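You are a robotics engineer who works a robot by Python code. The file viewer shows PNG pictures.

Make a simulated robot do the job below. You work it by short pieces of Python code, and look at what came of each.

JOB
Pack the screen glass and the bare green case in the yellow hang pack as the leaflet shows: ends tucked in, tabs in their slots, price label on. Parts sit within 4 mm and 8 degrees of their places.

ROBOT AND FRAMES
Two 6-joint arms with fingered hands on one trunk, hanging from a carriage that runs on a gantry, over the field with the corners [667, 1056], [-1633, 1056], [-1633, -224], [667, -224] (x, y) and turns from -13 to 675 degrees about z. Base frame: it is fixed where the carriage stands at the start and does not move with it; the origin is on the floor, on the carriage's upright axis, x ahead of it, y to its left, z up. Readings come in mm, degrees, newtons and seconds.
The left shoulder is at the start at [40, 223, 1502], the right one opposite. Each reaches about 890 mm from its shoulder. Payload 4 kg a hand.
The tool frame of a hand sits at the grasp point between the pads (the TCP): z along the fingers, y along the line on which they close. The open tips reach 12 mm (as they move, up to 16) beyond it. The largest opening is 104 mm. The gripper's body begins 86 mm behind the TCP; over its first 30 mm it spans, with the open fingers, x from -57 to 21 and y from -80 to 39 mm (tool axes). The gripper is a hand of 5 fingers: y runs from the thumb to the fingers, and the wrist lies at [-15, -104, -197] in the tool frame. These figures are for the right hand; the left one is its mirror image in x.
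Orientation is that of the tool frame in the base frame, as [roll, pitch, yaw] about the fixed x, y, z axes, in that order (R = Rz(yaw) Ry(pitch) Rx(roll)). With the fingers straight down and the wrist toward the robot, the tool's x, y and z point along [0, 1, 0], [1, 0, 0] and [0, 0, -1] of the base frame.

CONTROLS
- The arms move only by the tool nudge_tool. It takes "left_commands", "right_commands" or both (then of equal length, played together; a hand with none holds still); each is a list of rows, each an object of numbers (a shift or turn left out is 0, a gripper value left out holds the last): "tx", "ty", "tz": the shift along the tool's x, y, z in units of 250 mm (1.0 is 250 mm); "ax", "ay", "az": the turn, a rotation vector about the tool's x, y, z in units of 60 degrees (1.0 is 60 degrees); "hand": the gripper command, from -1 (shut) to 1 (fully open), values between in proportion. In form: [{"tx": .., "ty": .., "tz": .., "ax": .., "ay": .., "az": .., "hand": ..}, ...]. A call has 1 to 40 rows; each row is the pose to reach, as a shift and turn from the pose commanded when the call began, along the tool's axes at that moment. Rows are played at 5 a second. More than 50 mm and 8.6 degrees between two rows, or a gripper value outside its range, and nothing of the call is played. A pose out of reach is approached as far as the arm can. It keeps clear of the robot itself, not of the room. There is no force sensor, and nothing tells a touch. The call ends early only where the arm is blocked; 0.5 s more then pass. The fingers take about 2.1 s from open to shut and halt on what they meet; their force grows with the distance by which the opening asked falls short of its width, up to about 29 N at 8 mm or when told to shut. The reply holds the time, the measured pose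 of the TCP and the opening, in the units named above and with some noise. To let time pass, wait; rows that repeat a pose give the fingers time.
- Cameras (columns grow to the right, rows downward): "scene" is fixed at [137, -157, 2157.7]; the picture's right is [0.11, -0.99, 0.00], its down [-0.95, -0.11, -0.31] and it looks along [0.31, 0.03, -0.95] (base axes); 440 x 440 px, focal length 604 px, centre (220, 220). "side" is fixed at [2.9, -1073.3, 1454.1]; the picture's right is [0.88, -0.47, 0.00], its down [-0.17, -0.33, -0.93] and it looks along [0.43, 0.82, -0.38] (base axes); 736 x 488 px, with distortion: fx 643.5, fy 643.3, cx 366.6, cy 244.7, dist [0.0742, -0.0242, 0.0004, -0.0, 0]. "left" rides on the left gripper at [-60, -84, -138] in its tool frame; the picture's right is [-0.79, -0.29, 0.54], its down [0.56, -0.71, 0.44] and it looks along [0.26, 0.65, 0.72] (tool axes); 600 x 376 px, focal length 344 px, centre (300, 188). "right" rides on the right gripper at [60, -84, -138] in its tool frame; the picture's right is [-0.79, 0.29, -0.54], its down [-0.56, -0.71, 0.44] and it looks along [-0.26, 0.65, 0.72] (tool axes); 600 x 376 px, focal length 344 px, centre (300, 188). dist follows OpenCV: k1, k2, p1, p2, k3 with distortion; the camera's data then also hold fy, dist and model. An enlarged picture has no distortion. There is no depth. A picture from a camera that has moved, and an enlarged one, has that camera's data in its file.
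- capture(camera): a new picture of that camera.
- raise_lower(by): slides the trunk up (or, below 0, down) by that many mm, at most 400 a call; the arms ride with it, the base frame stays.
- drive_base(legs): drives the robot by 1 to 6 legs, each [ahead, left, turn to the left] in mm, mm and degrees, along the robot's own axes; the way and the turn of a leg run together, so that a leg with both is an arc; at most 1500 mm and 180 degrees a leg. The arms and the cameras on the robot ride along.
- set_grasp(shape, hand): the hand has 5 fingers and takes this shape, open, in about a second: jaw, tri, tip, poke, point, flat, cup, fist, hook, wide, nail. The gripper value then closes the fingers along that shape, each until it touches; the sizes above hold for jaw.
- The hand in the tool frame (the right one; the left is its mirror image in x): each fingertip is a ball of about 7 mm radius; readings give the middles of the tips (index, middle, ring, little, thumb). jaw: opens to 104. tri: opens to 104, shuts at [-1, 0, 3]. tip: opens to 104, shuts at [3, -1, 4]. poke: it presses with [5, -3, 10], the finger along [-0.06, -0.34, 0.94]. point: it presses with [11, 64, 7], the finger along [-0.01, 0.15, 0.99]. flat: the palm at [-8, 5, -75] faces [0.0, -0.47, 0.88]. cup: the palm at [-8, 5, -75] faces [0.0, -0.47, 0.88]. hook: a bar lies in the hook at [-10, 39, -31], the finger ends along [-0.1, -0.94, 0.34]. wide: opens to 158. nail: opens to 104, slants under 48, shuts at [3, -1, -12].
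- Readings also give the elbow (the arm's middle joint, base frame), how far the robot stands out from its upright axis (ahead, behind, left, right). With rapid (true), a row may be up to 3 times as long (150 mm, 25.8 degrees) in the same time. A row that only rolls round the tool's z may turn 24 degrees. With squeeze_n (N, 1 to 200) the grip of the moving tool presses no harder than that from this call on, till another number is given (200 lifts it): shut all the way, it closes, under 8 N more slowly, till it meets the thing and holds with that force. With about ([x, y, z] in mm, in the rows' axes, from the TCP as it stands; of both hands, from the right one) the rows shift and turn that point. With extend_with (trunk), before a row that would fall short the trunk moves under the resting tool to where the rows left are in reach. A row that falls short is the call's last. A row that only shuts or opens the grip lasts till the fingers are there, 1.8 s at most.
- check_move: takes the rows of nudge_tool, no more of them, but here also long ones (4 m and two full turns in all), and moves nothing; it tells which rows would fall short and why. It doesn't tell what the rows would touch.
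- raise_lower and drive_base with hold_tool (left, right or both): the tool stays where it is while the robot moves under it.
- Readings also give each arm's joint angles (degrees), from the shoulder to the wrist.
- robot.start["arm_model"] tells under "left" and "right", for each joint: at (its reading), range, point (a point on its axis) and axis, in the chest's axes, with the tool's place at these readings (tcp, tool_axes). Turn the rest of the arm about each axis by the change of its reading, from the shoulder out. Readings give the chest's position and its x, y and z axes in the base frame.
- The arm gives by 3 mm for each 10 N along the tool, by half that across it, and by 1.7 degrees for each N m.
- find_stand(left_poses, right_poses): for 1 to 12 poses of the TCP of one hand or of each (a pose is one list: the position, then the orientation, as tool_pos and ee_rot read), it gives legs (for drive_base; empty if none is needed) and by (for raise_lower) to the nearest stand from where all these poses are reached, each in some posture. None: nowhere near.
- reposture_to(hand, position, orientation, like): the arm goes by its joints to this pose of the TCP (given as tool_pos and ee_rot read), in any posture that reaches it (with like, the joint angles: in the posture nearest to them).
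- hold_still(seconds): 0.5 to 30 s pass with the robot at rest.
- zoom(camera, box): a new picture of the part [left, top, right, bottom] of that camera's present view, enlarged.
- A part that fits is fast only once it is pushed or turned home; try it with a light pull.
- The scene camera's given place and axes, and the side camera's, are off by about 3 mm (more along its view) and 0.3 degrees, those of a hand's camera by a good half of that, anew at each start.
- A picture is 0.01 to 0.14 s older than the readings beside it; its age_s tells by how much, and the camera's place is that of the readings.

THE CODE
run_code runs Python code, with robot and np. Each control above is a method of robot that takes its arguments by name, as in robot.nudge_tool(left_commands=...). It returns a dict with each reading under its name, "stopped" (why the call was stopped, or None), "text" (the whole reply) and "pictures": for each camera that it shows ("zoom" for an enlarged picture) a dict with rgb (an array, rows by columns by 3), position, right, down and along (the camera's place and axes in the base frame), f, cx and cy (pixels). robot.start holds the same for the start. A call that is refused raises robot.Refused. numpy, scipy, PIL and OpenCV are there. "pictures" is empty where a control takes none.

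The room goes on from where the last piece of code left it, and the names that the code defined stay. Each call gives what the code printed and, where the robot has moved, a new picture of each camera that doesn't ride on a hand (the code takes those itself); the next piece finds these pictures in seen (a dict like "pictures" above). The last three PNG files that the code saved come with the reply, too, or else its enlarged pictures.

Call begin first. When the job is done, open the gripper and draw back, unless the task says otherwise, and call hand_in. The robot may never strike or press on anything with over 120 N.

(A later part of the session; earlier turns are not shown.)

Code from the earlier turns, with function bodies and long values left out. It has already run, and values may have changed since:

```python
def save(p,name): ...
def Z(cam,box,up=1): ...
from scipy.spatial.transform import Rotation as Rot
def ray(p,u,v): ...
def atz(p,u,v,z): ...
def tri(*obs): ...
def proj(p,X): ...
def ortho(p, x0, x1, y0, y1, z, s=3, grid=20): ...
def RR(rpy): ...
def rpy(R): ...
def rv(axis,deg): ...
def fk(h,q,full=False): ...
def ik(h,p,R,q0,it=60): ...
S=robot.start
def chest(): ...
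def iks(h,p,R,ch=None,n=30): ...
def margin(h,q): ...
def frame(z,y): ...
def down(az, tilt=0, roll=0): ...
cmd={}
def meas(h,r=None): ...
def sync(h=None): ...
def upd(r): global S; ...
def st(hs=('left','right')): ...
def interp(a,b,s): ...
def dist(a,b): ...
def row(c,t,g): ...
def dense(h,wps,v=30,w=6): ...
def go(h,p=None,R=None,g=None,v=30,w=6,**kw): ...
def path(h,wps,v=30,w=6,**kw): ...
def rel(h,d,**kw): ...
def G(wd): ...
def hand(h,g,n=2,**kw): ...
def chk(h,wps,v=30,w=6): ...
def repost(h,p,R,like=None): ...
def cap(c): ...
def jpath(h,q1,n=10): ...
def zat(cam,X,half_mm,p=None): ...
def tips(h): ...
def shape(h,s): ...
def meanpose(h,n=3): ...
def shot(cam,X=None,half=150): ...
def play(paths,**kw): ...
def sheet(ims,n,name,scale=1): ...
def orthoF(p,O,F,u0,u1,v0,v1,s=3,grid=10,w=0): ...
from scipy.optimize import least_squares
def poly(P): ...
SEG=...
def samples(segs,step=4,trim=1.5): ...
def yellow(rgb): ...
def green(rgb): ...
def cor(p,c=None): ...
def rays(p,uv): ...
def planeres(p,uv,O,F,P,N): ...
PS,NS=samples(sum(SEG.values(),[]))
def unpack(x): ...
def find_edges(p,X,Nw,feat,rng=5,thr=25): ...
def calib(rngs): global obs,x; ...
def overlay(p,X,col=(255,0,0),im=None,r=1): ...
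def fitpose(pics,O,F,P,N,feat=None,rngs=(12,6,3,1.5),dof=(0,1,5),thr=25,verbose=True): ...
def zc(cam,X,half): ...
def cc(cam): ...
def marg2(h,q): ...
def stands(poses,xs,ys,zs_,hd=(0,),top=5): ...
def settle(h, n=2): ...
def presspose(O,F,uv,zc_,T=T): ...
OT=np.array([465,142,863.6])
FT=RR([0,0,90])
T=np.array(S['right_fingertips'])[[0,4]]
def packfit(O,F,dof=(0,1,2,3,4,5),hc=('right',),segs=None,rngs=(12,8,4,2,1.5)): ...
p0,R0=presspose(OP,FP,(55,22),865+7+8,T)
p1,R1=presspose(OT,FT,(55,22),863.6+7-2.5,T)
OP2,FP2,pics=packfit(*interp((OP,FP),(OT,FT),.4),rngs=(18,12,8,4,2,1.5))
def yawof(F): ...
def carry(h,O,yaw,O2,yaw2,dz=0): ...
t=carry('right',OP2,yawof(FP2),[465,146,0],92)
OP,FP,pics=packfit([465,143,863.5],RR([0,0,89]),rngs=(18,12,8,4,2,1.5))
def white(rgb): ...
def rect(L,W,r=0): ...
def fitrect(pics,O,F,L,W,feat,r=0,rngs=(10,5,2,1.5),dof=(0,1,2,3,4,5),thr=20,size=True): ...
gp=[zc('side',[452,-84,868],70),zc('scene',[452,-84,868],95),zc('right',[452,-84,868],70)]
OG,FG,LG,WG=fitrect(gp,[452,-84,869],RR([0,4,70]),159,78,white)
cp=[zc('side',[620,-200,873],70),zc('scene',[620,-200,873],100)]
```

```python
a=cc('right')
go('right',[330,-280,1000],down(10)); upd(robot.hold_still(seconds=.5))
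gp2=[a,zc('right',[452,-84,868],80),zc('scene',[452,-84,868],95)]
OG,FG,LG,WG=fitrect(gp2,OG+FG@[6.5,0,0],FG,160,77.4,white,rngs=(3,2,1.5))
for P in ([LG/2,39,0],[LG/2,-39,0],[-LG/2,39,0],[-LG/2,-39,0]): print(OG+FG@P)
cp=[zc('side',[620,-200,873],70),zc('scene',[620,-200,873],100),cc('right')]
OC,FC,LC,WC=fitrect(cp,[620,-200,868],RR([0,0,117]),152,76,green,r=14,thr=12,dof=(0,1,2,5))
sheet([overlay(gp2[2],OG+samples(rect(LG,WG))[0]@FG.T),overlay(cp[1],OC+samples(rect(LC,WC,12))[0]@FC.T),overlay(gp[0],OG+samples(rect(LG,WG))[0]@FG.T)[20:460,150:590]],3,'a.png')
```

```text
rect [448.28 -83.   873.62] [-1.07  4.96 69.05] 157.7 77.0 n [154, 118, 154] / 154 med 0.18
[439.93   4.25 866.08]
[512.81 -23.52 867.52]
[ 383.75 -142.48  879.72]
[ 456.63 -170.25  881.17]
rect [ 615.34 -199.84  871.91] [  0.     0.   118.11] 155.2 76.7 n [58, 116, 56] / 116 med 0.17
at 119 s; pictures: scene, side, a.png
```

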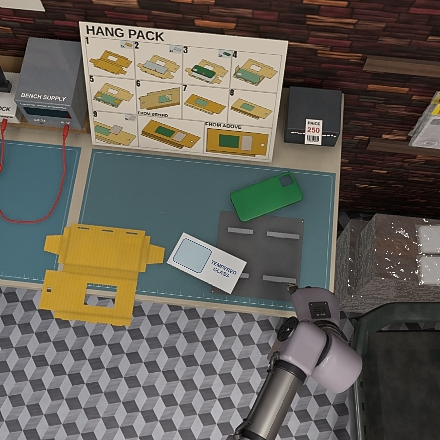

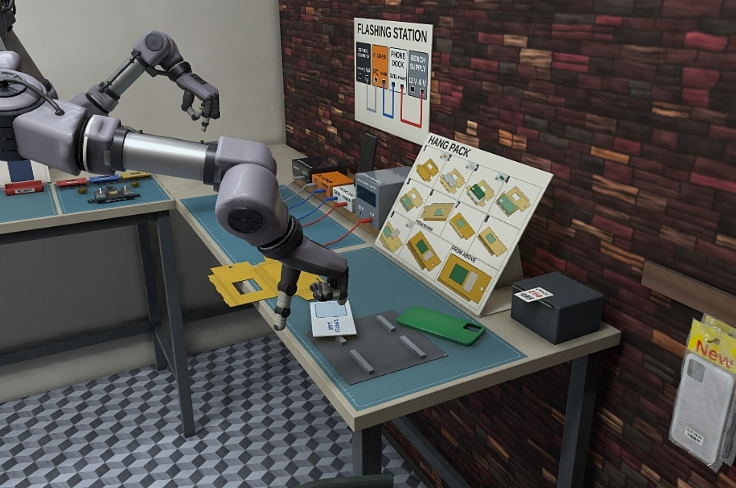

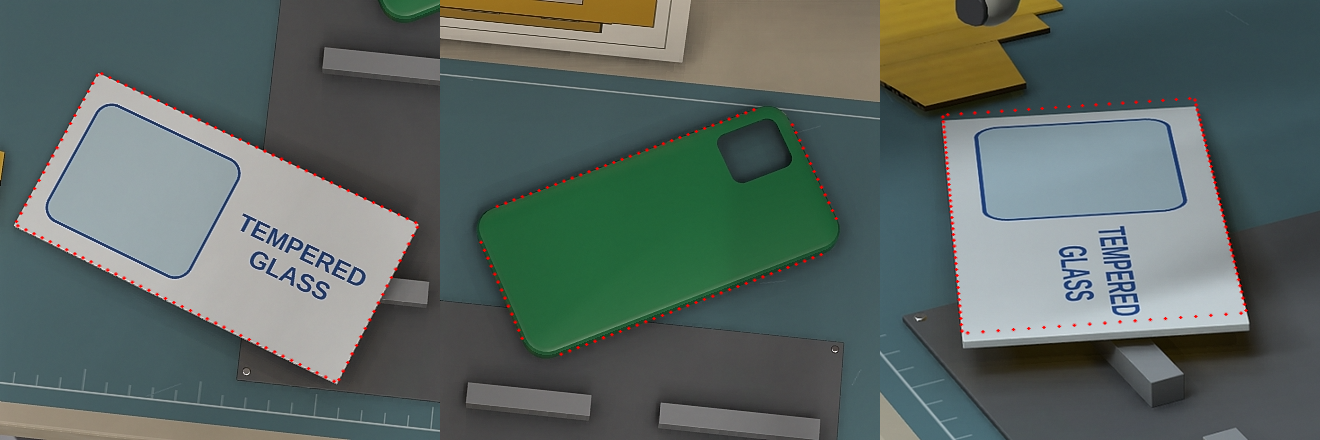

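```python
def fitbox(pics,O,F,L,W,t,feat,r=0,rngs=(4,2,1.5),dof=(0,1,2,3,4,5),thr=20,size=(1,1,1),bev=0):
    dof=list(dof);O=np.array(O,float);size=np.array(size,float)
    for rng in rngs:
        P,N=samples(rect(L,W,r),3)
        face=[(((p['position']-O)@F-P)*N).sum(1)>0 for p in pics]
        def PP(fc,dL,dW,tt):
            Q=P+N*[dL/2,dW/2,0]; Q[:,2]=np.where(fc,-tt+bev,-bev); return Q
        obs=[find_edges(p,O+PP(fc,0,0,t)@F.T,N@F.T,feat,rng,thr) for p,fc in zip(pics,face)]
        def ap(y):
            d=np.zeros(6); d[dof]=y[:-3]; return O+d[:3],Rot.from_rotvec(np.radians(d[3:])).as_matrix()@F
        def fn(y):
            o,f=ap(y); s=y[-3:]*size
            return np.concatenate([planeres(p,uv[ok],o,f,PP(fc,s[0],s[1],t+s[2])[ok],N[ok]) for p,(ok,uv),fc in zip(pics,obs,face)]+[y[-3:]*.05])
        y=least_squares(fn,np.zeros(len(dof)+3),loss='cauchy',f_scale=max(rng/3,.3)).x; rr=fn(y); O,F=ap(y); L,W,t=np.array([L,W,t])+y[-3:]*size
    print('box',O,rpy(F),np.array([L,W,t]),'n',[int(o[0].sum()) for o in obs],'/',len(P),'med',np.median(abs(rr)).round(2))
    return O,F,L,W,t
OG,FG,LG,WG,TG=fitbox(gp2+gp[:1],OG-[0,0,2],FG,158,77,2,white)
for P in ([LG/2,39,0],[LG/2,-39,0],[-LG/2,39,0],[-LG/2,-39,0],[0,39,0],[0,-39,0]): print(OG+FG@P)
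OC,FC,LC,WC,TC=fitbox(cp,OC,FC,155,76,10,green,r=14,thr=12,bev=1)
```

```text
box [448.91 -82.2  872.91] [-0.65  6.37 68.76] [157.38  76.79   6.74] n [154, 101, 154, 154] / 154 med 0.24
[440.88   4.77 863.74]
[513.61 -23.39 864.61]
[ 384.21 -141.01  881.21]
[ 456.94 -169.18  882.08]
[412.54 -68.12 872.47]
[485.28 -96.29 873.35]
box [ 617.2  -199.55  874.02] [  1.7   -0.17 118.24] [153.36  73.13  15.4 ] n [56, 112, 52] / 112 med 0.13
at 119 s; pictures: none, as the robot has not moved
```

```python
sd=[(944,120),(1197,106),(1249,324),(963,342)]; sn=[(15,226),(99,73),(419,225),(338,383)]
Cg=[]
for a,b in zip(sd,sn):
    X,e=tri((gp[0],a[0]-880+150,a[1]+20),(gp2[2],*b)); Cg.append(X); print(X,e)
Cg=np.array(Cg); OG=Cg.mean(0); u=(Cg[0]+Cg[1]-Cg[2]-Cg[3])/2; v=(Cg[0]+Cg[3]-Cg[1]-Cg[2])/2; print(np.linalg.norm(u),np.linalg.norm(v))
FG=frame(np.cross(u,v),v); print(OG,rpy(FG))
ims=[]
for p in (gp2[0],gp2[1]): ims.append(overlay(p,Cg,r=2))
ims.append(zc('side',Cg[3],20)['rgb'][:376,:600])
sheet(ims,3,'a.png',.8)
```

```text
[440.37   4.01 864.37] [0.3, 0.3]
[513.01 -23.21 864.6 ] [0.1, 0.1]
[ 456.71 -170.22  877.61] [0.0, 0.0]
[ 384.45 -142.9   877.2 ] [0.2, 0.2]
157.8354809307875 77.4075967854326
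[448.63 -83.08 870.94] [-0.24  4.7  69.35]
at 119 s; pictures: a.png
```

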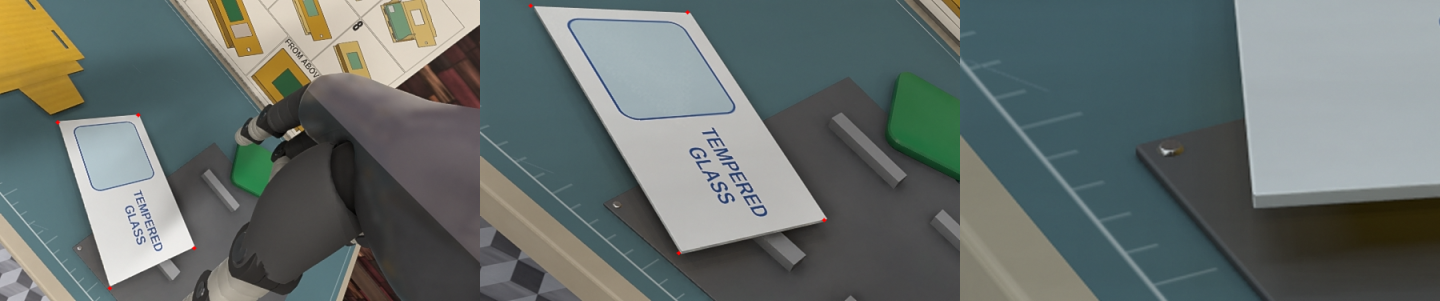

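```python
ZM=862.0
shape('right','tri'); hand('right',G(77),3); T77=np.array(S['right_fingertips']); print(T77,S['right_grip_width']); hand('right',G(94),3); print(np.array(S['right_fingertips'])[[0,1,4]],S['right_grip_width'])
fm=T77[:2].mean(0); th=T77[4]; midT=(fm+th)/2
def align(T,F,O):
    # pose that puts the plane of the three tips in the plane F, finger line along u
    xx=T[0]-T[1]; xx/=np.linalg.norm(xx); yy=T[:2].mean(0)-T[4]; yy-=xx*(xx@yy); yy/=np.linalg.norm(yy)
    M=np.stack([xx,yy,np.cross(xx,yy)],1); R=np.stack([F[:,0],-F[:,1],-F[:,2]],1)@M.T
    return O-R@((T[:2].mean(0)+T[4])/2),R
pg,Rg=align(T77,FG,OG+FG@[-3,0,-.8]); print(pg,rpy(Rg)); print(T77[[0,1,4]]@Rg.T+pg)
if chk('right',[(pg+[0,0,60],Rg),(pg,Rg)]):
    go('right',pg+[0,0,60],Rg); go('right',pg+[0,0,12],Rg,v=12); settle('right'); print((tips('right')[[0,1,4]]-OG)@FG)
    go('right',pg+[0,0,3],Rg,v=4); settle('right'); print((tips('right')[[0,1,4]]-OG)@FG, tips('right')[[0,1,4],2])
save(zc('side',OG,60),'a.png')
```

```text
[[ 10.2  44.4   4.7]
 [ -9.5  45.5   4.3]
 [-26.3  -7.3 -55.3]
 [-41.8  -9.5 -61.9]
 [ -0.2 -46.5   2.8]] 75.0
[[  9.7  54.    4.1]
 [-10.4  54.3   4.6]
 [ -0.3 -54.9   2.9]] 92.1
[448.24 -86.08 874.06] [178.44   3.45  66.18]
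[[ 492.98  -94.93  869.96]
 [ 486.05 -113.34  871.57]
 [ 405.6   -67.74  870.02]]
ok margin 43.0 end q [ 12.  20.   0.  66.   2. -44.  23.]
[[  4.95 -55.09  13.22]
 [-15.12 -54.36  12.31]
 [  0.58  54.19  12.65]]
[[  3.88 -54.33   0.79]
 [-16.2  -53.6   -0.12]
 [ -0.49  54.95   0.23]] [871.64 872.37 870.98]
at 129 s; pictures: scene, side, a.png
```

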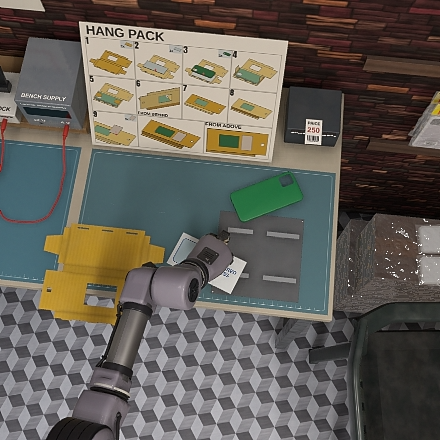

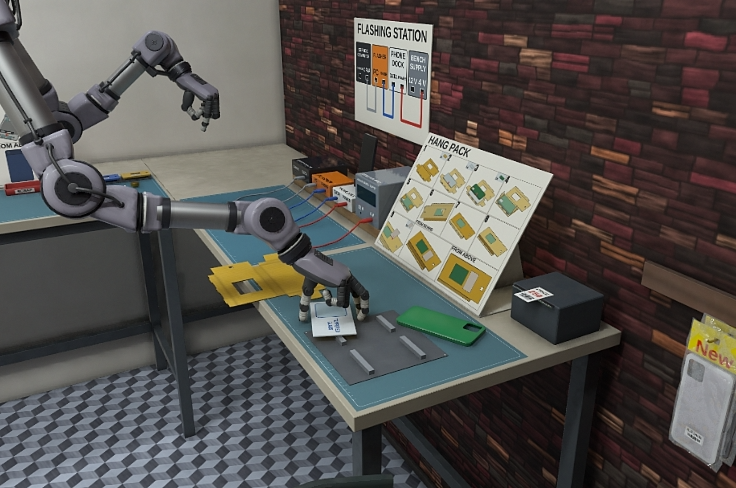

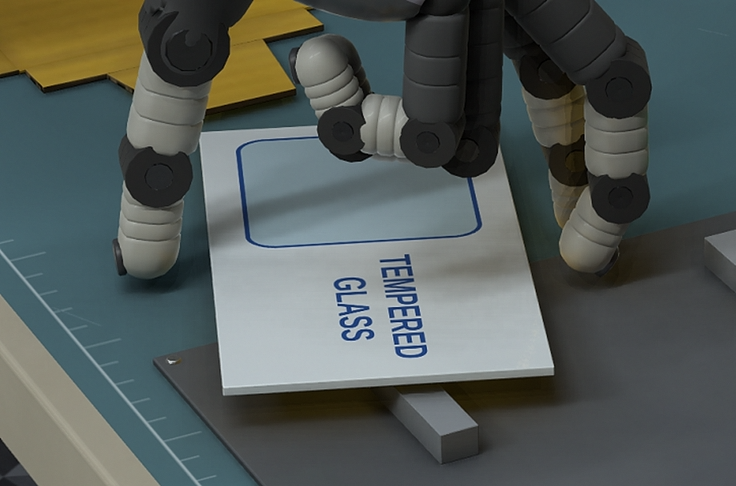

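```python
rel('right',[0,0,-1.3]); upd(robot.hold_still(seconds=.5)); print((tips('right')[[0,1,4]]-OG)@FG)
hand('right',-1,6,squeeze_n=10); print(S['right_grip_width'],(tips('right')[[0,1,4]]-OG)@FG)
a=zc('side',OG,60)['rgb']
rel('right',[0,0,25],v=4); st('right'); print(np.array(S['right_fingertips'])[[0,1,4]])
sheet([a,zc('side',OG+[0,0,25],60)['rgb']],2,'a.png')
```

```text
[[  3.16 -54.86  -0.98]
 [-16.92 -54.13  -1.88]
 [ -1.21  54.42  -1.54]]
72.7 [[  2.19 -44.37   0.24]
 [-18.19 -45.73  -0.74]
 [ -2.34  42.18  -0.63]]
right t 133.7 p [446.4 -88.6 899.5] rpy [178.7   3.5  66.4] w 57.0 err [-1.1  -3.    0.65] [-0. -0. -0.] q [ 10.  22.   0.  72.   4. -49.  23.]
[[  8.9  33.2   4.9]
 [-10.3  42.8   4.3]
 [  0.1 -34.1   3.2]]
at 134 s; pictures: scene, side, a.png
```

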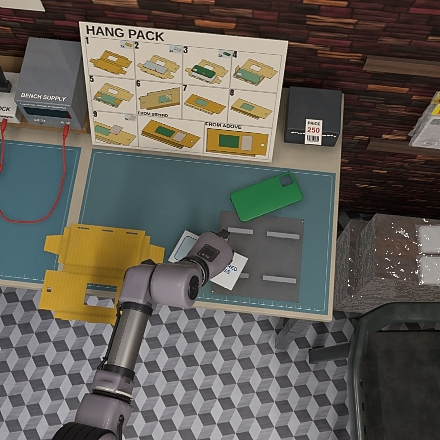

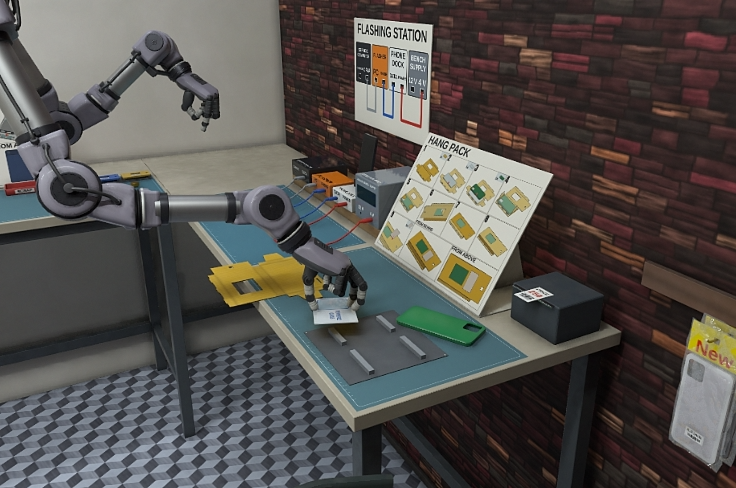

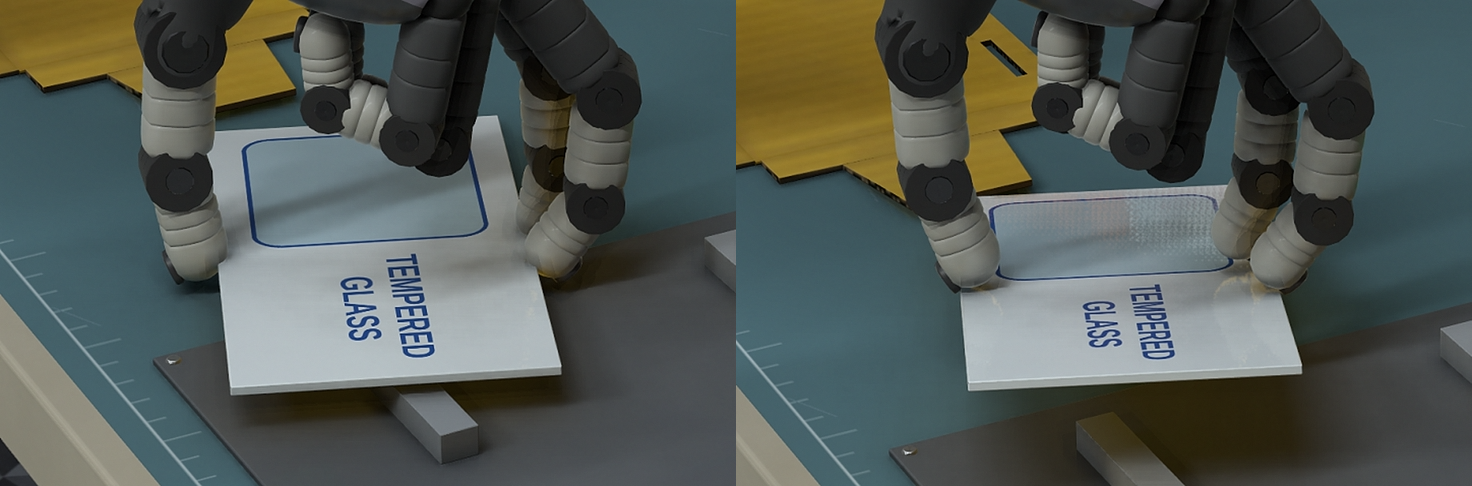

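```python
a=zc('side',OG+[0,0,15],55); b=cc('right'); c=zc('scene',OG,95)
sheet([a['rgb'],b['rgb'],c['rgb']],2,'a.png'); print(tips('right')[[0,1,4]])
```

```text
[[ 480.37  -94.02  894.82]
 [ 481.5  -115.38  896.81]
 [ 415.17  -75.11  895.53]]
at 134 s; pictures: a.png
```

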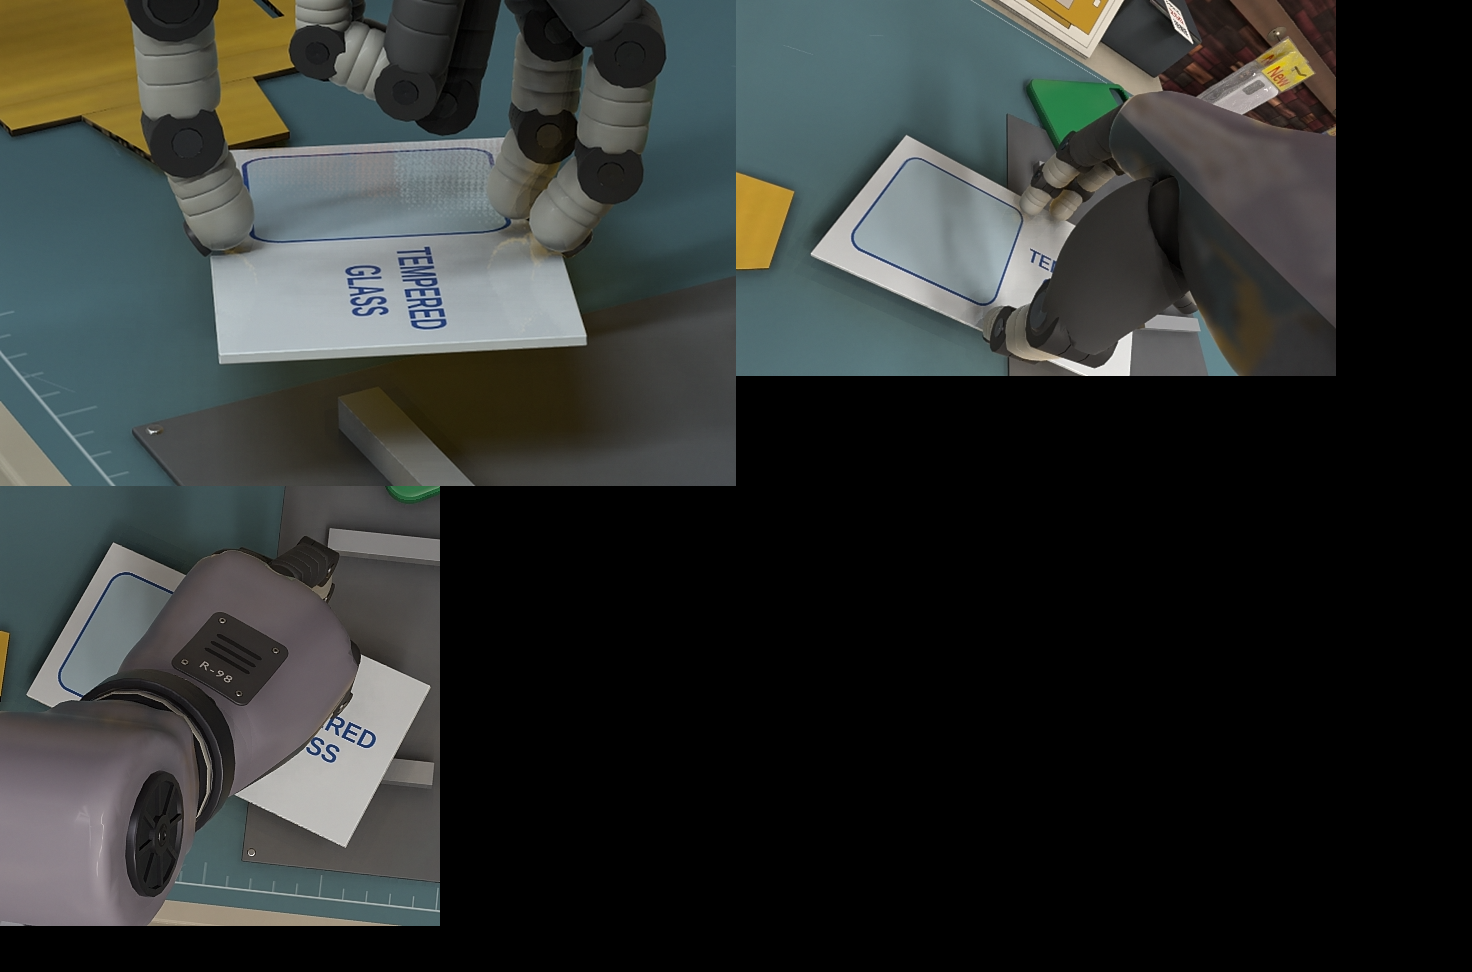

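```python
print(tri((b,811-736,255),(c,27,695-486)),tri((b,906-736,135),(c,113,543-486)),tri((a,585,337),(c,430,686-486)),tri((a,219,355),(c,346,847-486)))
```

```text
(array([442.79,   0.4 , 874.59]), [0.6, 0.6]) (array([515.84, -27.53, 872.25]), [0.4, 0.4]) (array([ 459.28, -171.5 ,  902.11]), [0.2, 0.2]) (array([ 386.99, -143.65,  902.35]), [0.1, 0.1])
at 134 s; pictures: none, as the robot has not moved
```

```python
def frame4(C):
    C=np.array(C,float);u=(C[0]+C[1]-C[2]-C[3])/2; v=(C[0]+C[3]-C[1]-C[2])/2
    n=np.cross(u,v);n/=np.linalg.norm(n);u/=np.linalg.norm(u); return C.mean(0),np.stack([u,np.cross(n,u),n],1)
OG,FG=frame4([[442.79,.4,874.59],[515.84,-27.53,872.25],[459.28,-171.5,902.11],[386.99,-143.65,902.35]]); print(OG,rpy(FG))
settle('right',2)
def hold_rel(h,O,F): p,R=cmd[h]; return R.T@(O-p),R.T@F
def tool_for(relp,O,F): R=F@relp[1].T; return np.array(O,float)-R@relp[0],R
gr=hold_rel('right',OG,FG)
FP=RR([0,0,yawof(FP)]); OP[2]=863.4
w=[tool_for(gr,OG,RR([0,0,72])),tool_for(gr,[452,0,880],RR([0,0,85])),tool_for(gr,OP+[0,0,14],FP)]
if chk('right',w): path('right',w,v=8,w=2)
upd(robot.hold_still(seconds=.5)); st('right'); print(np.array(S['right_fingertips'])[[0,1,4]])
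a=zc('side',OP,70); b=cc('right'); c=zc('scene',OP,110)
Og=OP+[0,0,14]; cs=np.array([[79,38.7,0],[79,-38.7,0],[-79,-38.7,0],[-79,38.7,0]])
sheet([overlay(p,Og+cs@FP.T,r=1.5) for p in (a,b)],2,'a.png')
```

```text
[451.23 -85.57 887.83] [ 0.88 10.56 68.69]
ok margin 25.3 end q [  6.   2.   0.  85.   8. -53.   2.]
right t 142.9 p [454.2 142.  887.8] rpy [178.   -7.   87.7] w 57.0 err [ 2.49  1.92 -0.27] [-0.09 -0.24 -0.25] q [  6.   2.   0.  85.   8. -52.   2.]
[[  8.9  33.2   4.9]
 [-10.3  42.8   4.3]
 [  0.1 -34.1   3.2]]
at 143 s; pictures: scene, side, a.png
```

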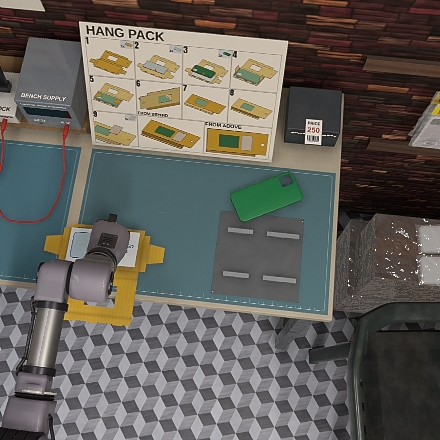

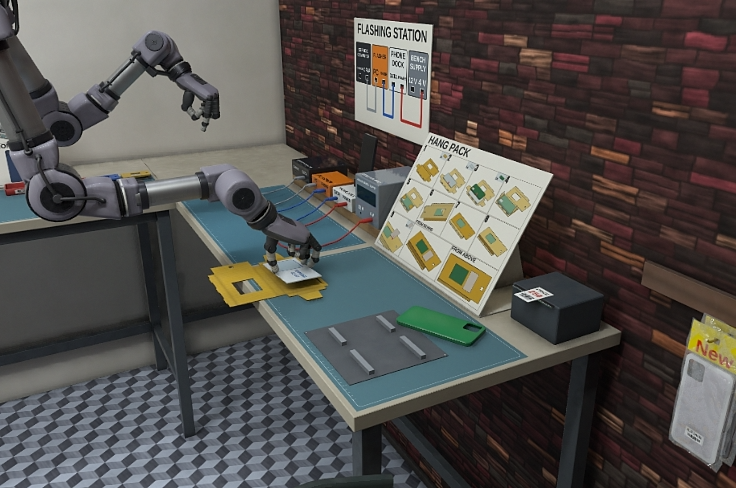

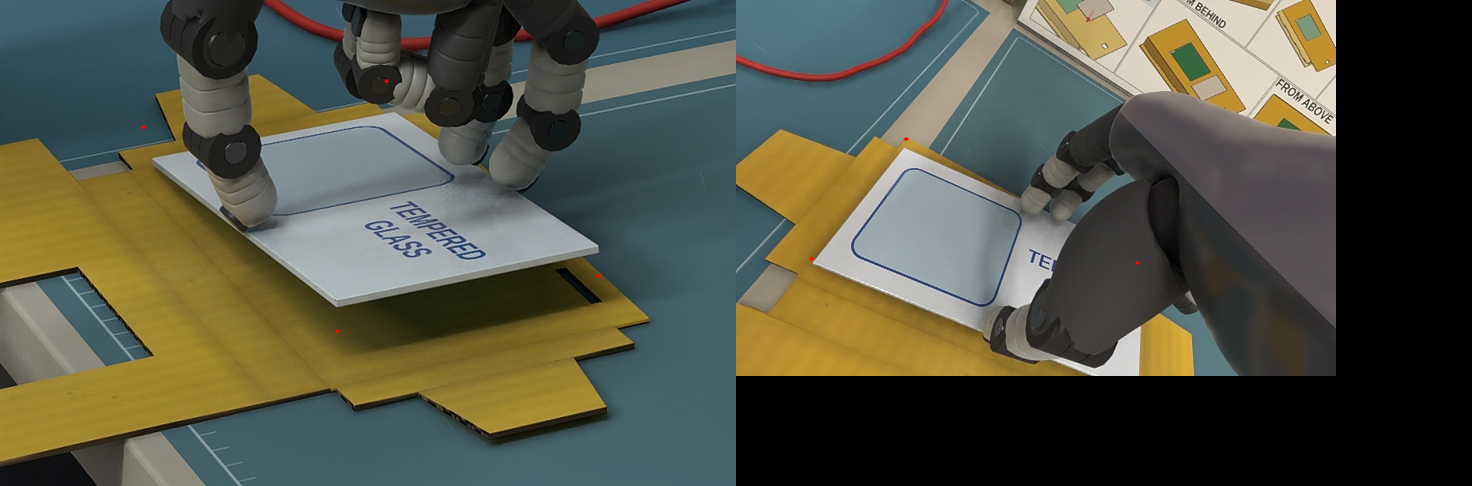

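```python
def pnp(obs,O,F):
    ap=lambda y:(O+y[:3],Rot.from_rotvec(np.radians(y[3:])).as_matrix()@F)
    def fn(y):
        o,f=ap(y); r=[]
        for p,P,uv in obs:
            X=o+f@np.array(P,float); r+=list((proj(p,X)[0]-uv)*((X-p['position'])@p['along'])/p['f'])
        return np.array(r)
    s=least_squares(fn,np.zeros(6)); o,f=ap(s.x); print('pnp',o,rpy(f),'res',np.abs(s.fun).max().round(2)); return o,f
Og,Fg=pnp([(a,cs[3],(338,301)),(a,cs[2],(598,246)),(a,cs[0],(152,158)),(a,cs[1],(397,112)),(b,cs[0],(813-736,264)),(b,cs[1],(904-736,148))],Og,FP)
O2,F2=fitpose([a,b,c],OP,FP,PS,NS,rngs=(2,1.5),dof=(0,1,2,5))
print((Og+cs@Fg.T-O2)@F2)
save(orthoF(c,O2,F2,-110,110,-60,70,s=4,w=12),'a.png')
```

```text
pnp [456.78 147.47 876.04] [-0.21  6.93 89.66] res 0.72
fit [455.29 146.11 862.98] [ 0.    0.   90.21] n 265 / 933 med 0.26 0.06
[[ 80.13  36.44   3.38]
 [ 79.42 -40.96   3.67]
 [-77.42 -39.43  22.74]
 [-76.7   37.96  22.45]]
at 143 s; pictures: a.png
```

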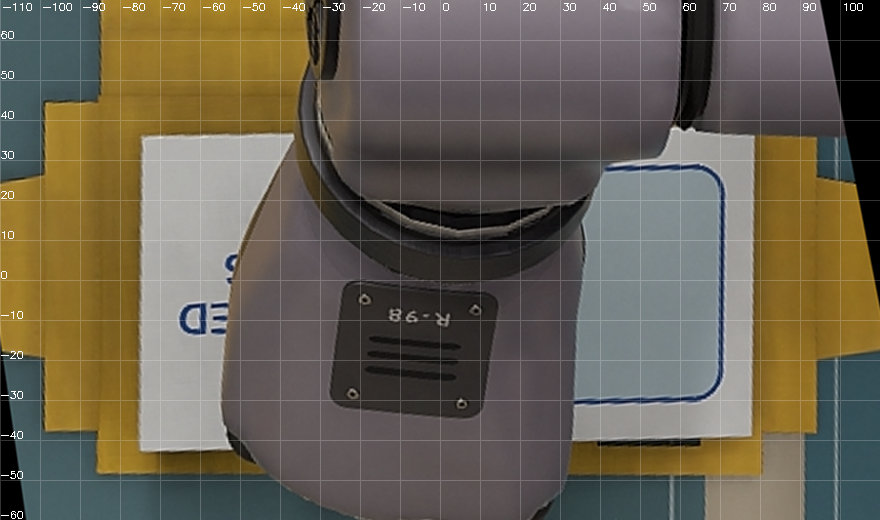

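```python
OP[:2]=O2[:2]; FP=F2
go('right',cmd['right'][0]+[-1.4,-1.6,0],rv([0,0,1],.5)@cmd['right'][1])
rel('right',[0,0,-10.5],v=2); upd(robot.hold_still(seconds=.5)); st('right'); print((tips('right')[[0,1,4]]-OP)@FP)
a=zc('side',OP,70)
Og2=OP+[0,0,2.4]
save(overlay(a,Og2+cs@FP.T,r=1.5),'a.png')
```

```text
right t 145.3 p [451.2 138.1 878.1] rpy [178.1  -7.   88.2] w 57.0 err [ 0.89 -0.38  0.53] [-0.09 -0.14 -0.24] q [  6.   3.   0.  83.   9. -51.   2.]
[[  0.13 -29.53  12.02]
 [-19.37 -38.42  10.59]
 [ -6.17  38.05  10.42]]
at 145 s; pictures: scene, side, a.png
```

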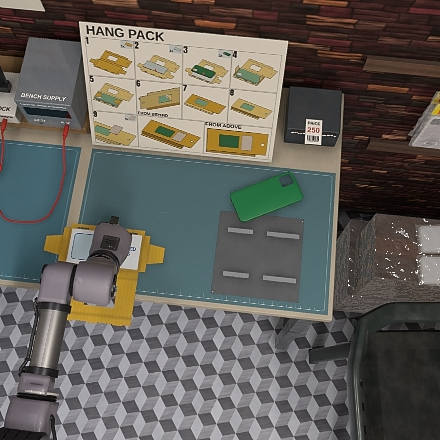

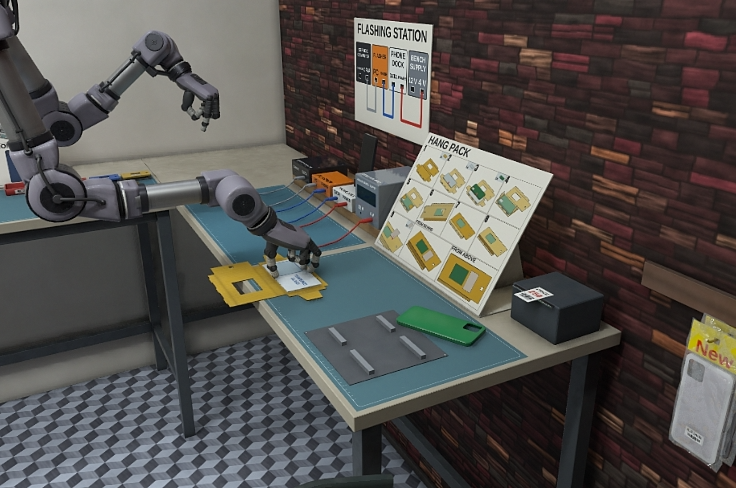

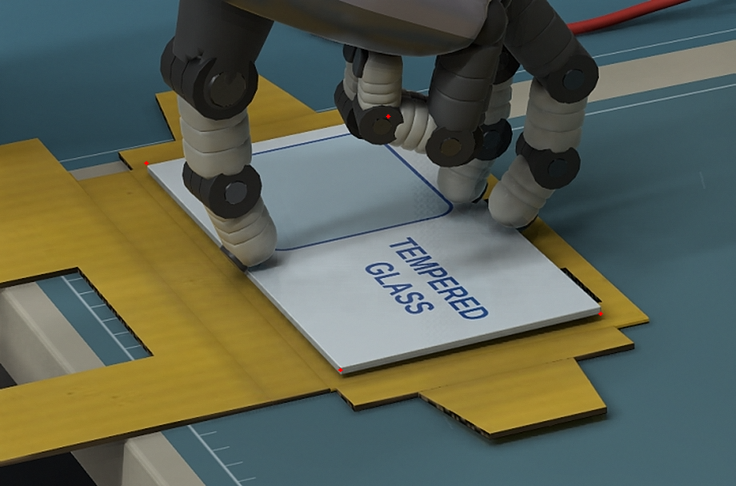

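```python
hand('right',G(85),4); print(S['right_grip_width'],(tips('right')[[0,1,4]]-OP)@FP)
rel('right',[0,0,25],v=6); go('right',[430,-60,1000],down(25)); upd(robot.hold_still(seconds=.5))
def relpose(O,F): return (O-OP)@FP, round(yawof(FP.T@F),2)
a=zc('side',OP,70); b=zc('right',OP,90); c=zc('scene',OP,110)
OP,FP=fitpose([a,b,c],OP,FP,PS,NS,rngs=(3,1.5),dof=(0,1,5))
Og,Fg,*_=fitbox([a,b,c],OP+[0,0,2.4],FP,158,77.4,2.4,white,dof=(0,1,5),size=(0,0,0),rngs=(3,1.5))
print(relpose(Og,Fg))
sheet([orthoF(c,OP,FP,-110,110,-60,70,s=4,w=2),b['rgb']],2,'a.png')
```

```text
86.4 [[  0.82 -45.23  13.4 ]
 [-19.42 -45.2   11.54]
 [ -6.22  55.26   9.96]]
fit [455.23 146.12 863.4 ] [ 0.   0.  90.2] n 438 / 933 med 0.29 0.11
box [454.83 145.68 865.8 ] [ 0.    0.   90.08] [158.   77.4   2.4] n [113, 131, 154] / 154 med 0.39
(array([-0.44,  0.4 ,  2.4 ]), np.float64(-0.12))
at 151 s; pictures: scene, side, a.png
```

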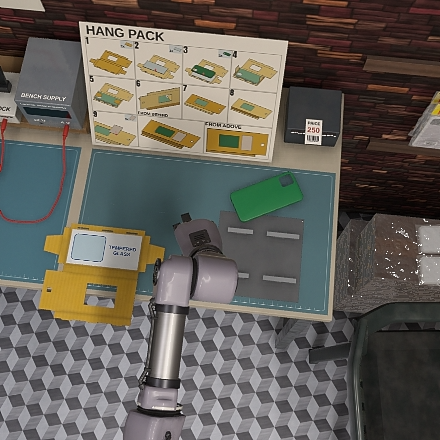

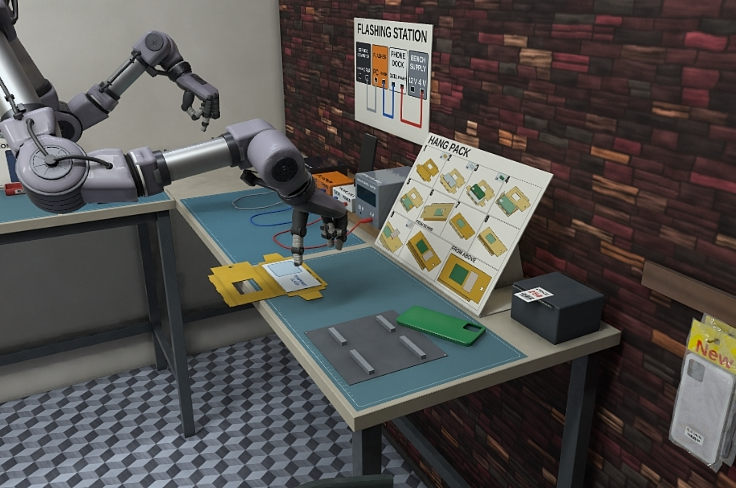

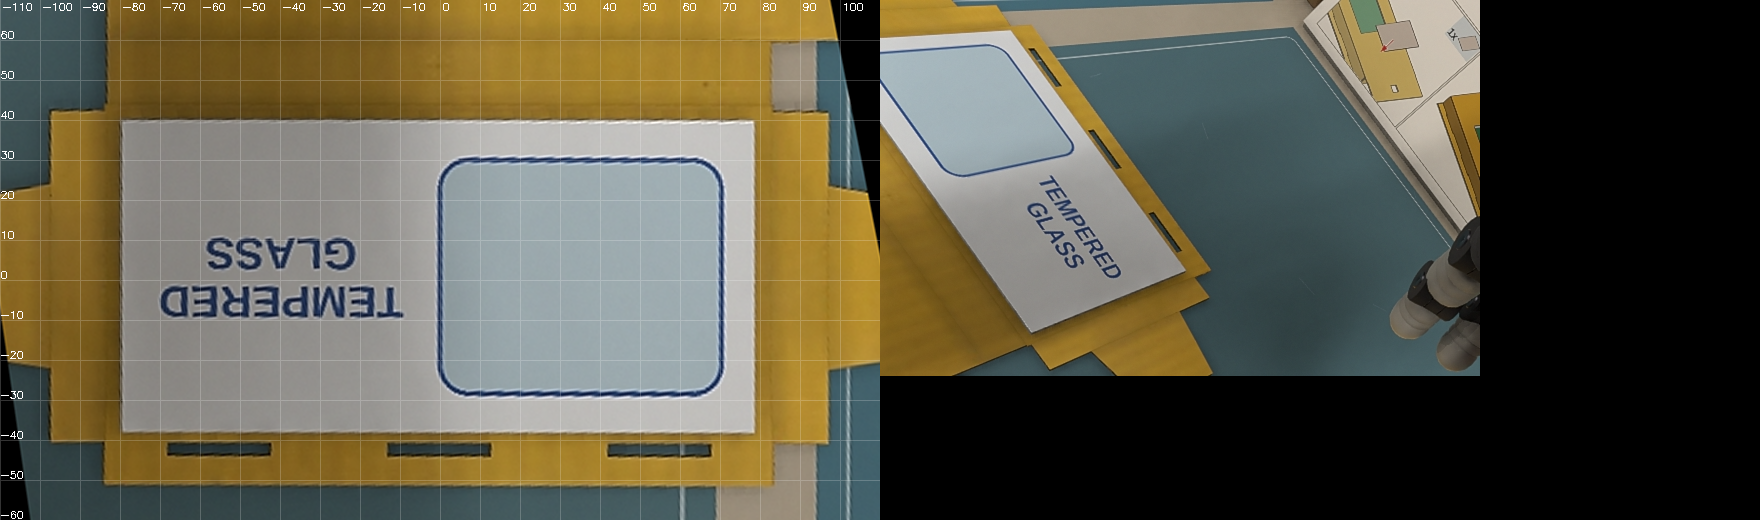

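```python
def drive_to(x,y,hd=0,**kw):
    c,C=chest(); h0=yawof(C); d=rv([0,0,1],-h0)@np.array([x-c[0],y-c[1],0]); t=(hd-h0+180)%360-180
    upd(robot.drive_base(legs=[[float(d[0]),float(d[1]),float(t if abs(t)>1 else 0)]],**kw)); sync(); print('base',S['robot x, y, heading'],S['chest position'])
go('right',[430,100,1000],down(25)); hand('right',G(100),2,squeeze_n=200)
drive_to(10,60)
if chk('right',[([590,-260,960],down(35))]): go('right',[590,-260,960],down(35))
upd(robot.hold_still(seconds=.5))
b=zc('right',OC,70)
cp2=[cp[0],cp[1],b]
OC,FC,LC,WC,TC=fitbox(cp2,OC-[0,0,1],FC,154,75,10.5,green,r=14,thr=12,bev=1,size=(1,1,0))
sheet([b['rgb'],zc('side',OC+FC@[-70,30,-4],18)['rgb']],2,'a.png')
```

```text
base [8.5, 58.6, -0.0] [10.8, 59.1, 1444.3]
ok margin 37.8 end q [ 22.  15.   0.  79.  37. -72. -39.]
box [ 616.48 -199.63  873.31] [  0.73  -0.26 118.35] [153.86  74.34  10.5 ] n [55, 112, 53] / 112 med 0.07
at 158 s; pictures: scene, side, a.png
```

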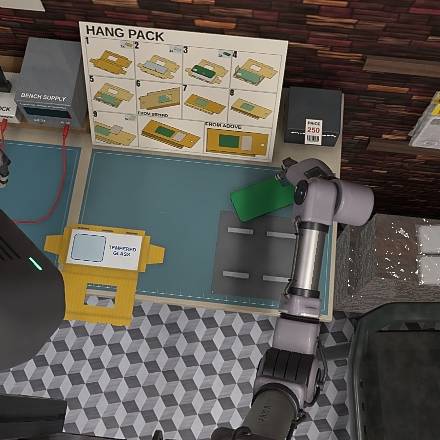

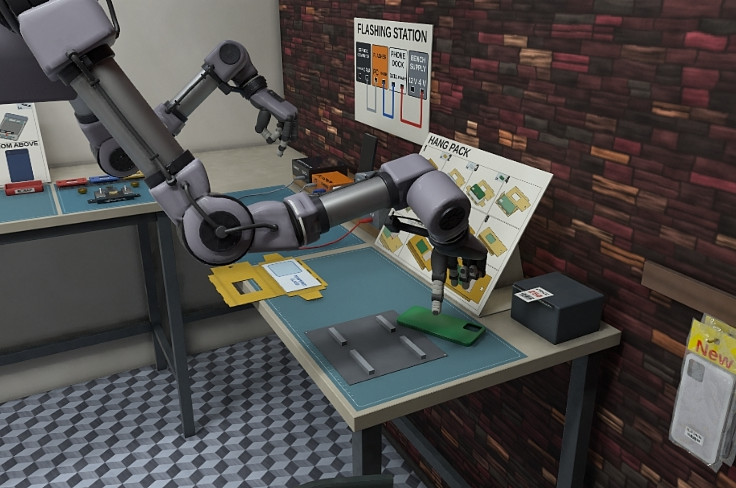

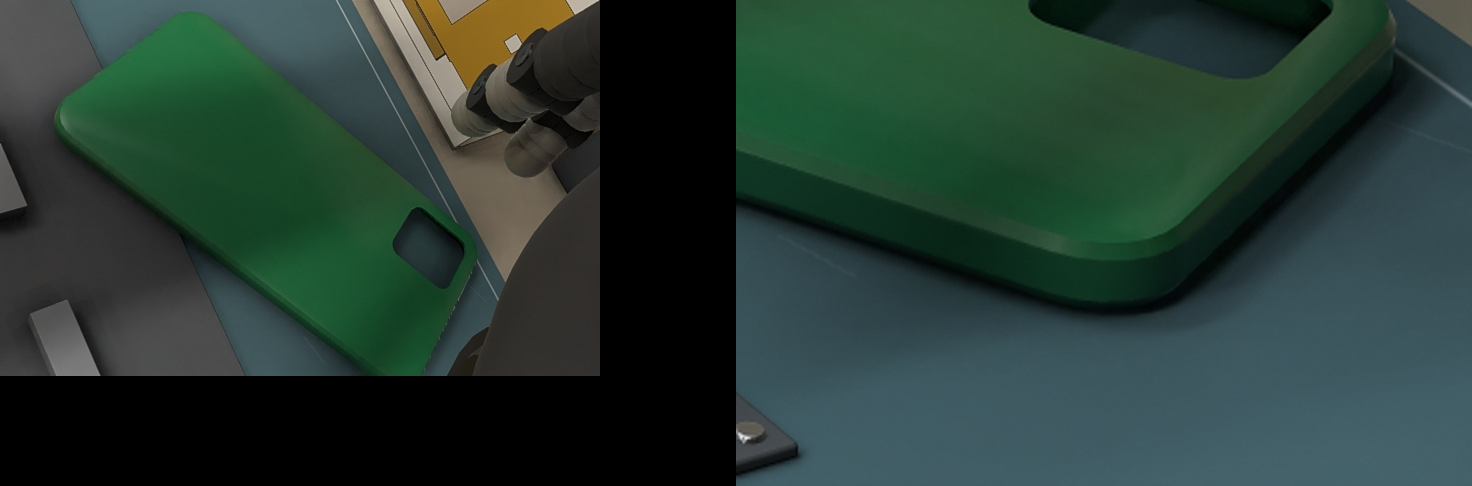

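```python
hand('right',G(88),3)
pg,Rg=align(T77,FC,OC+FC@[-7,-1.5,0]); pg[2]+=869.7-OC[2]
go('right',pg+[0,0,50],Rg); go('right',pg+[0,0,14],Rg,v=12); settle('right'); print((tips('right')[[0,1,4]]-OC)@FC)
go('right',pg+[0,0,3],Rg,v=4); settle('right'); print((tips('right')[[0,1,4]]-OC)@FC, tips('right')[[0,1,4],2])
go('right',pg,Rg,v=4); upd(robot.hold_still(seconds=.5)); print((tips('right')[[0,1,4]]-OC)@FC, tips('right')[[0,1,4],2])
hand('right',G(60),5,squeeze_n=8); print(S['right_grip_width'],(tips('right')[[0,1,4]]-OC)@FC)
a=zc('side',OC,55)['rgb']
rel('right',[0,0,12],v=3); upd(robot.hold_still(seconds=1)); st('right'); print(np.array(S['right_fingertips'])[[0,1,4]])
sheet([a,zc('side',OC,55)['rgb']],2,'a.png')
```

```text
[[  2.48 -47.81   7.88]
 [-17.   -52.19   9.1 ]
 [ -1.1   50.73   9.07]]
[[ -2.78 -49.07  -1.76]
 [-23.15 -53.11  -0.06]
 [ -7.26  49.82  -0.09]] [870.91 872.46 873.82]
[[  0.72 -49.89  -4.55]
 [-19.35 -53.    -2.78]
 [ -2.36  49.75  -3.86]] [868.13 869.77 870.08]
71.8 [[ -0.72 -42.98  -2.45]
 [-19.03 -42.35  -1.88]
 [ -3.54  43.47  -2.87]]
right t 170.5 p [ 620.4 -204.9  885.3] rpy [179.3  -1.6 114.9] w 68.6 err [-1.48  0.    0.  ] [ 0.3  -0.29 -0.27] q [ 26.   5.   0.  60.  26. -55. -34.]
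[[  9.3  36.4   4.1]
 [-10.3  40.    4. ]
 [ -0.1 -42.6   4.4]]
at 171 s; pictures: scene, side, a.png
```

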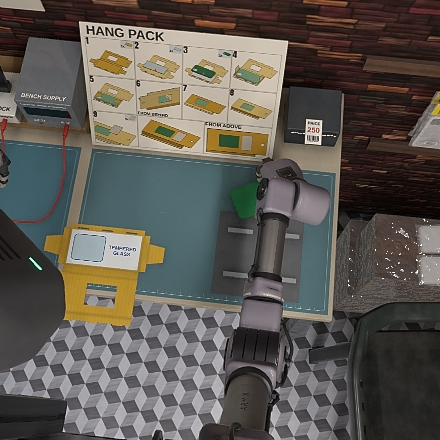

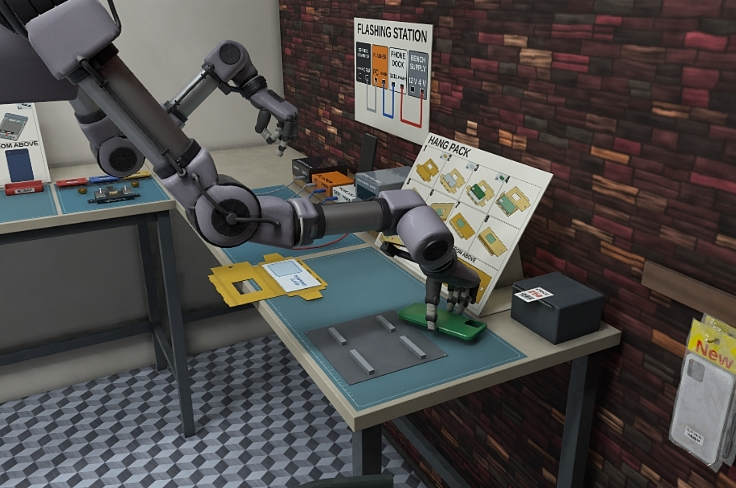

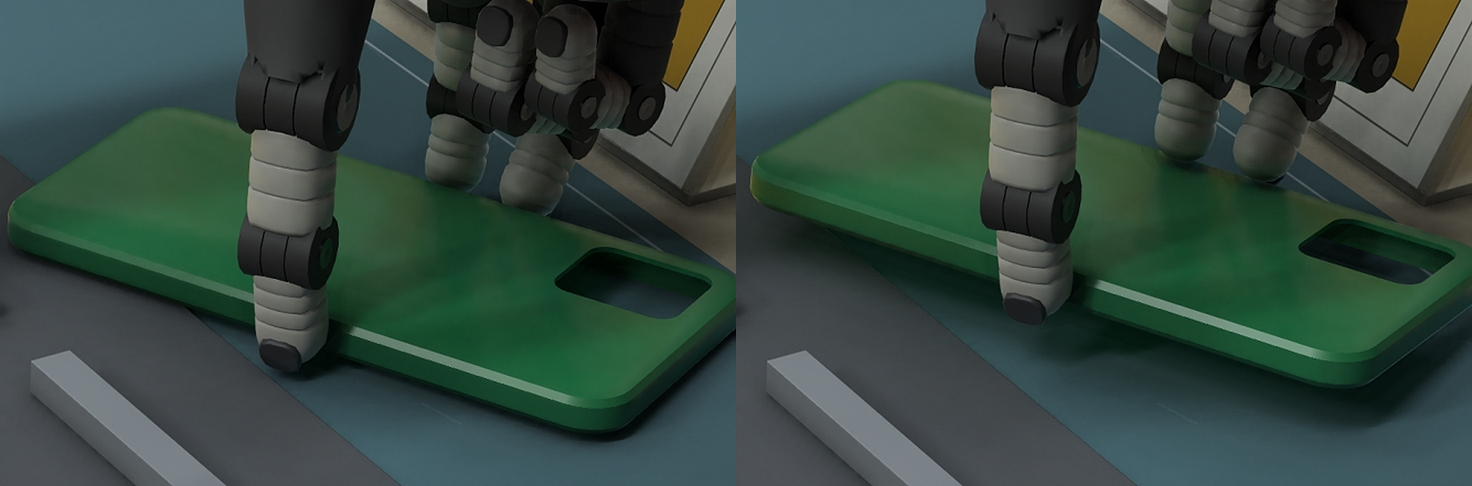

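```python
upd(robot.hold_still(seconds=3)); print(np.array(S['right_fingertips'])[[0,1,4]])
pp=[zc('side',OC,60),cc('right'),zc('scene',OC,100)]
O1,F1,*_=fitbox(pp,OC+[0,0,9],FC@rv([1,0,0],4),LC,WC,TC,green,r=14,thr=12,bev=1,size=(0,0,0),rngs=(6,3,1.5))
print((tips('right')[[0,1,4]]-O1)@F1)
sheet([overlay(pp[0],O1+samples(rect(LC,WC,12))[0]@F1.T),zc('right',tips('right')[0],22)['rgb']],2,'a.png')
```

```text
[[  9.3  36.4   4.1]
 [-10.3  40.    4. ]
 [ -0.1 -42.6   4.4]]
box [ 618.72 -199.43  883.07] [  4.34   0.46 117.04] [153.86  74.34  10.5 ] n [13, 41, 38] / 112 med 0.23
[[  2.4  -35.77   1.46]
 [-17.31 -38.67   1.12]
 [ -3.99  43.16  -6.11]]
at 174 s; pictures: scene, side, a.png
```

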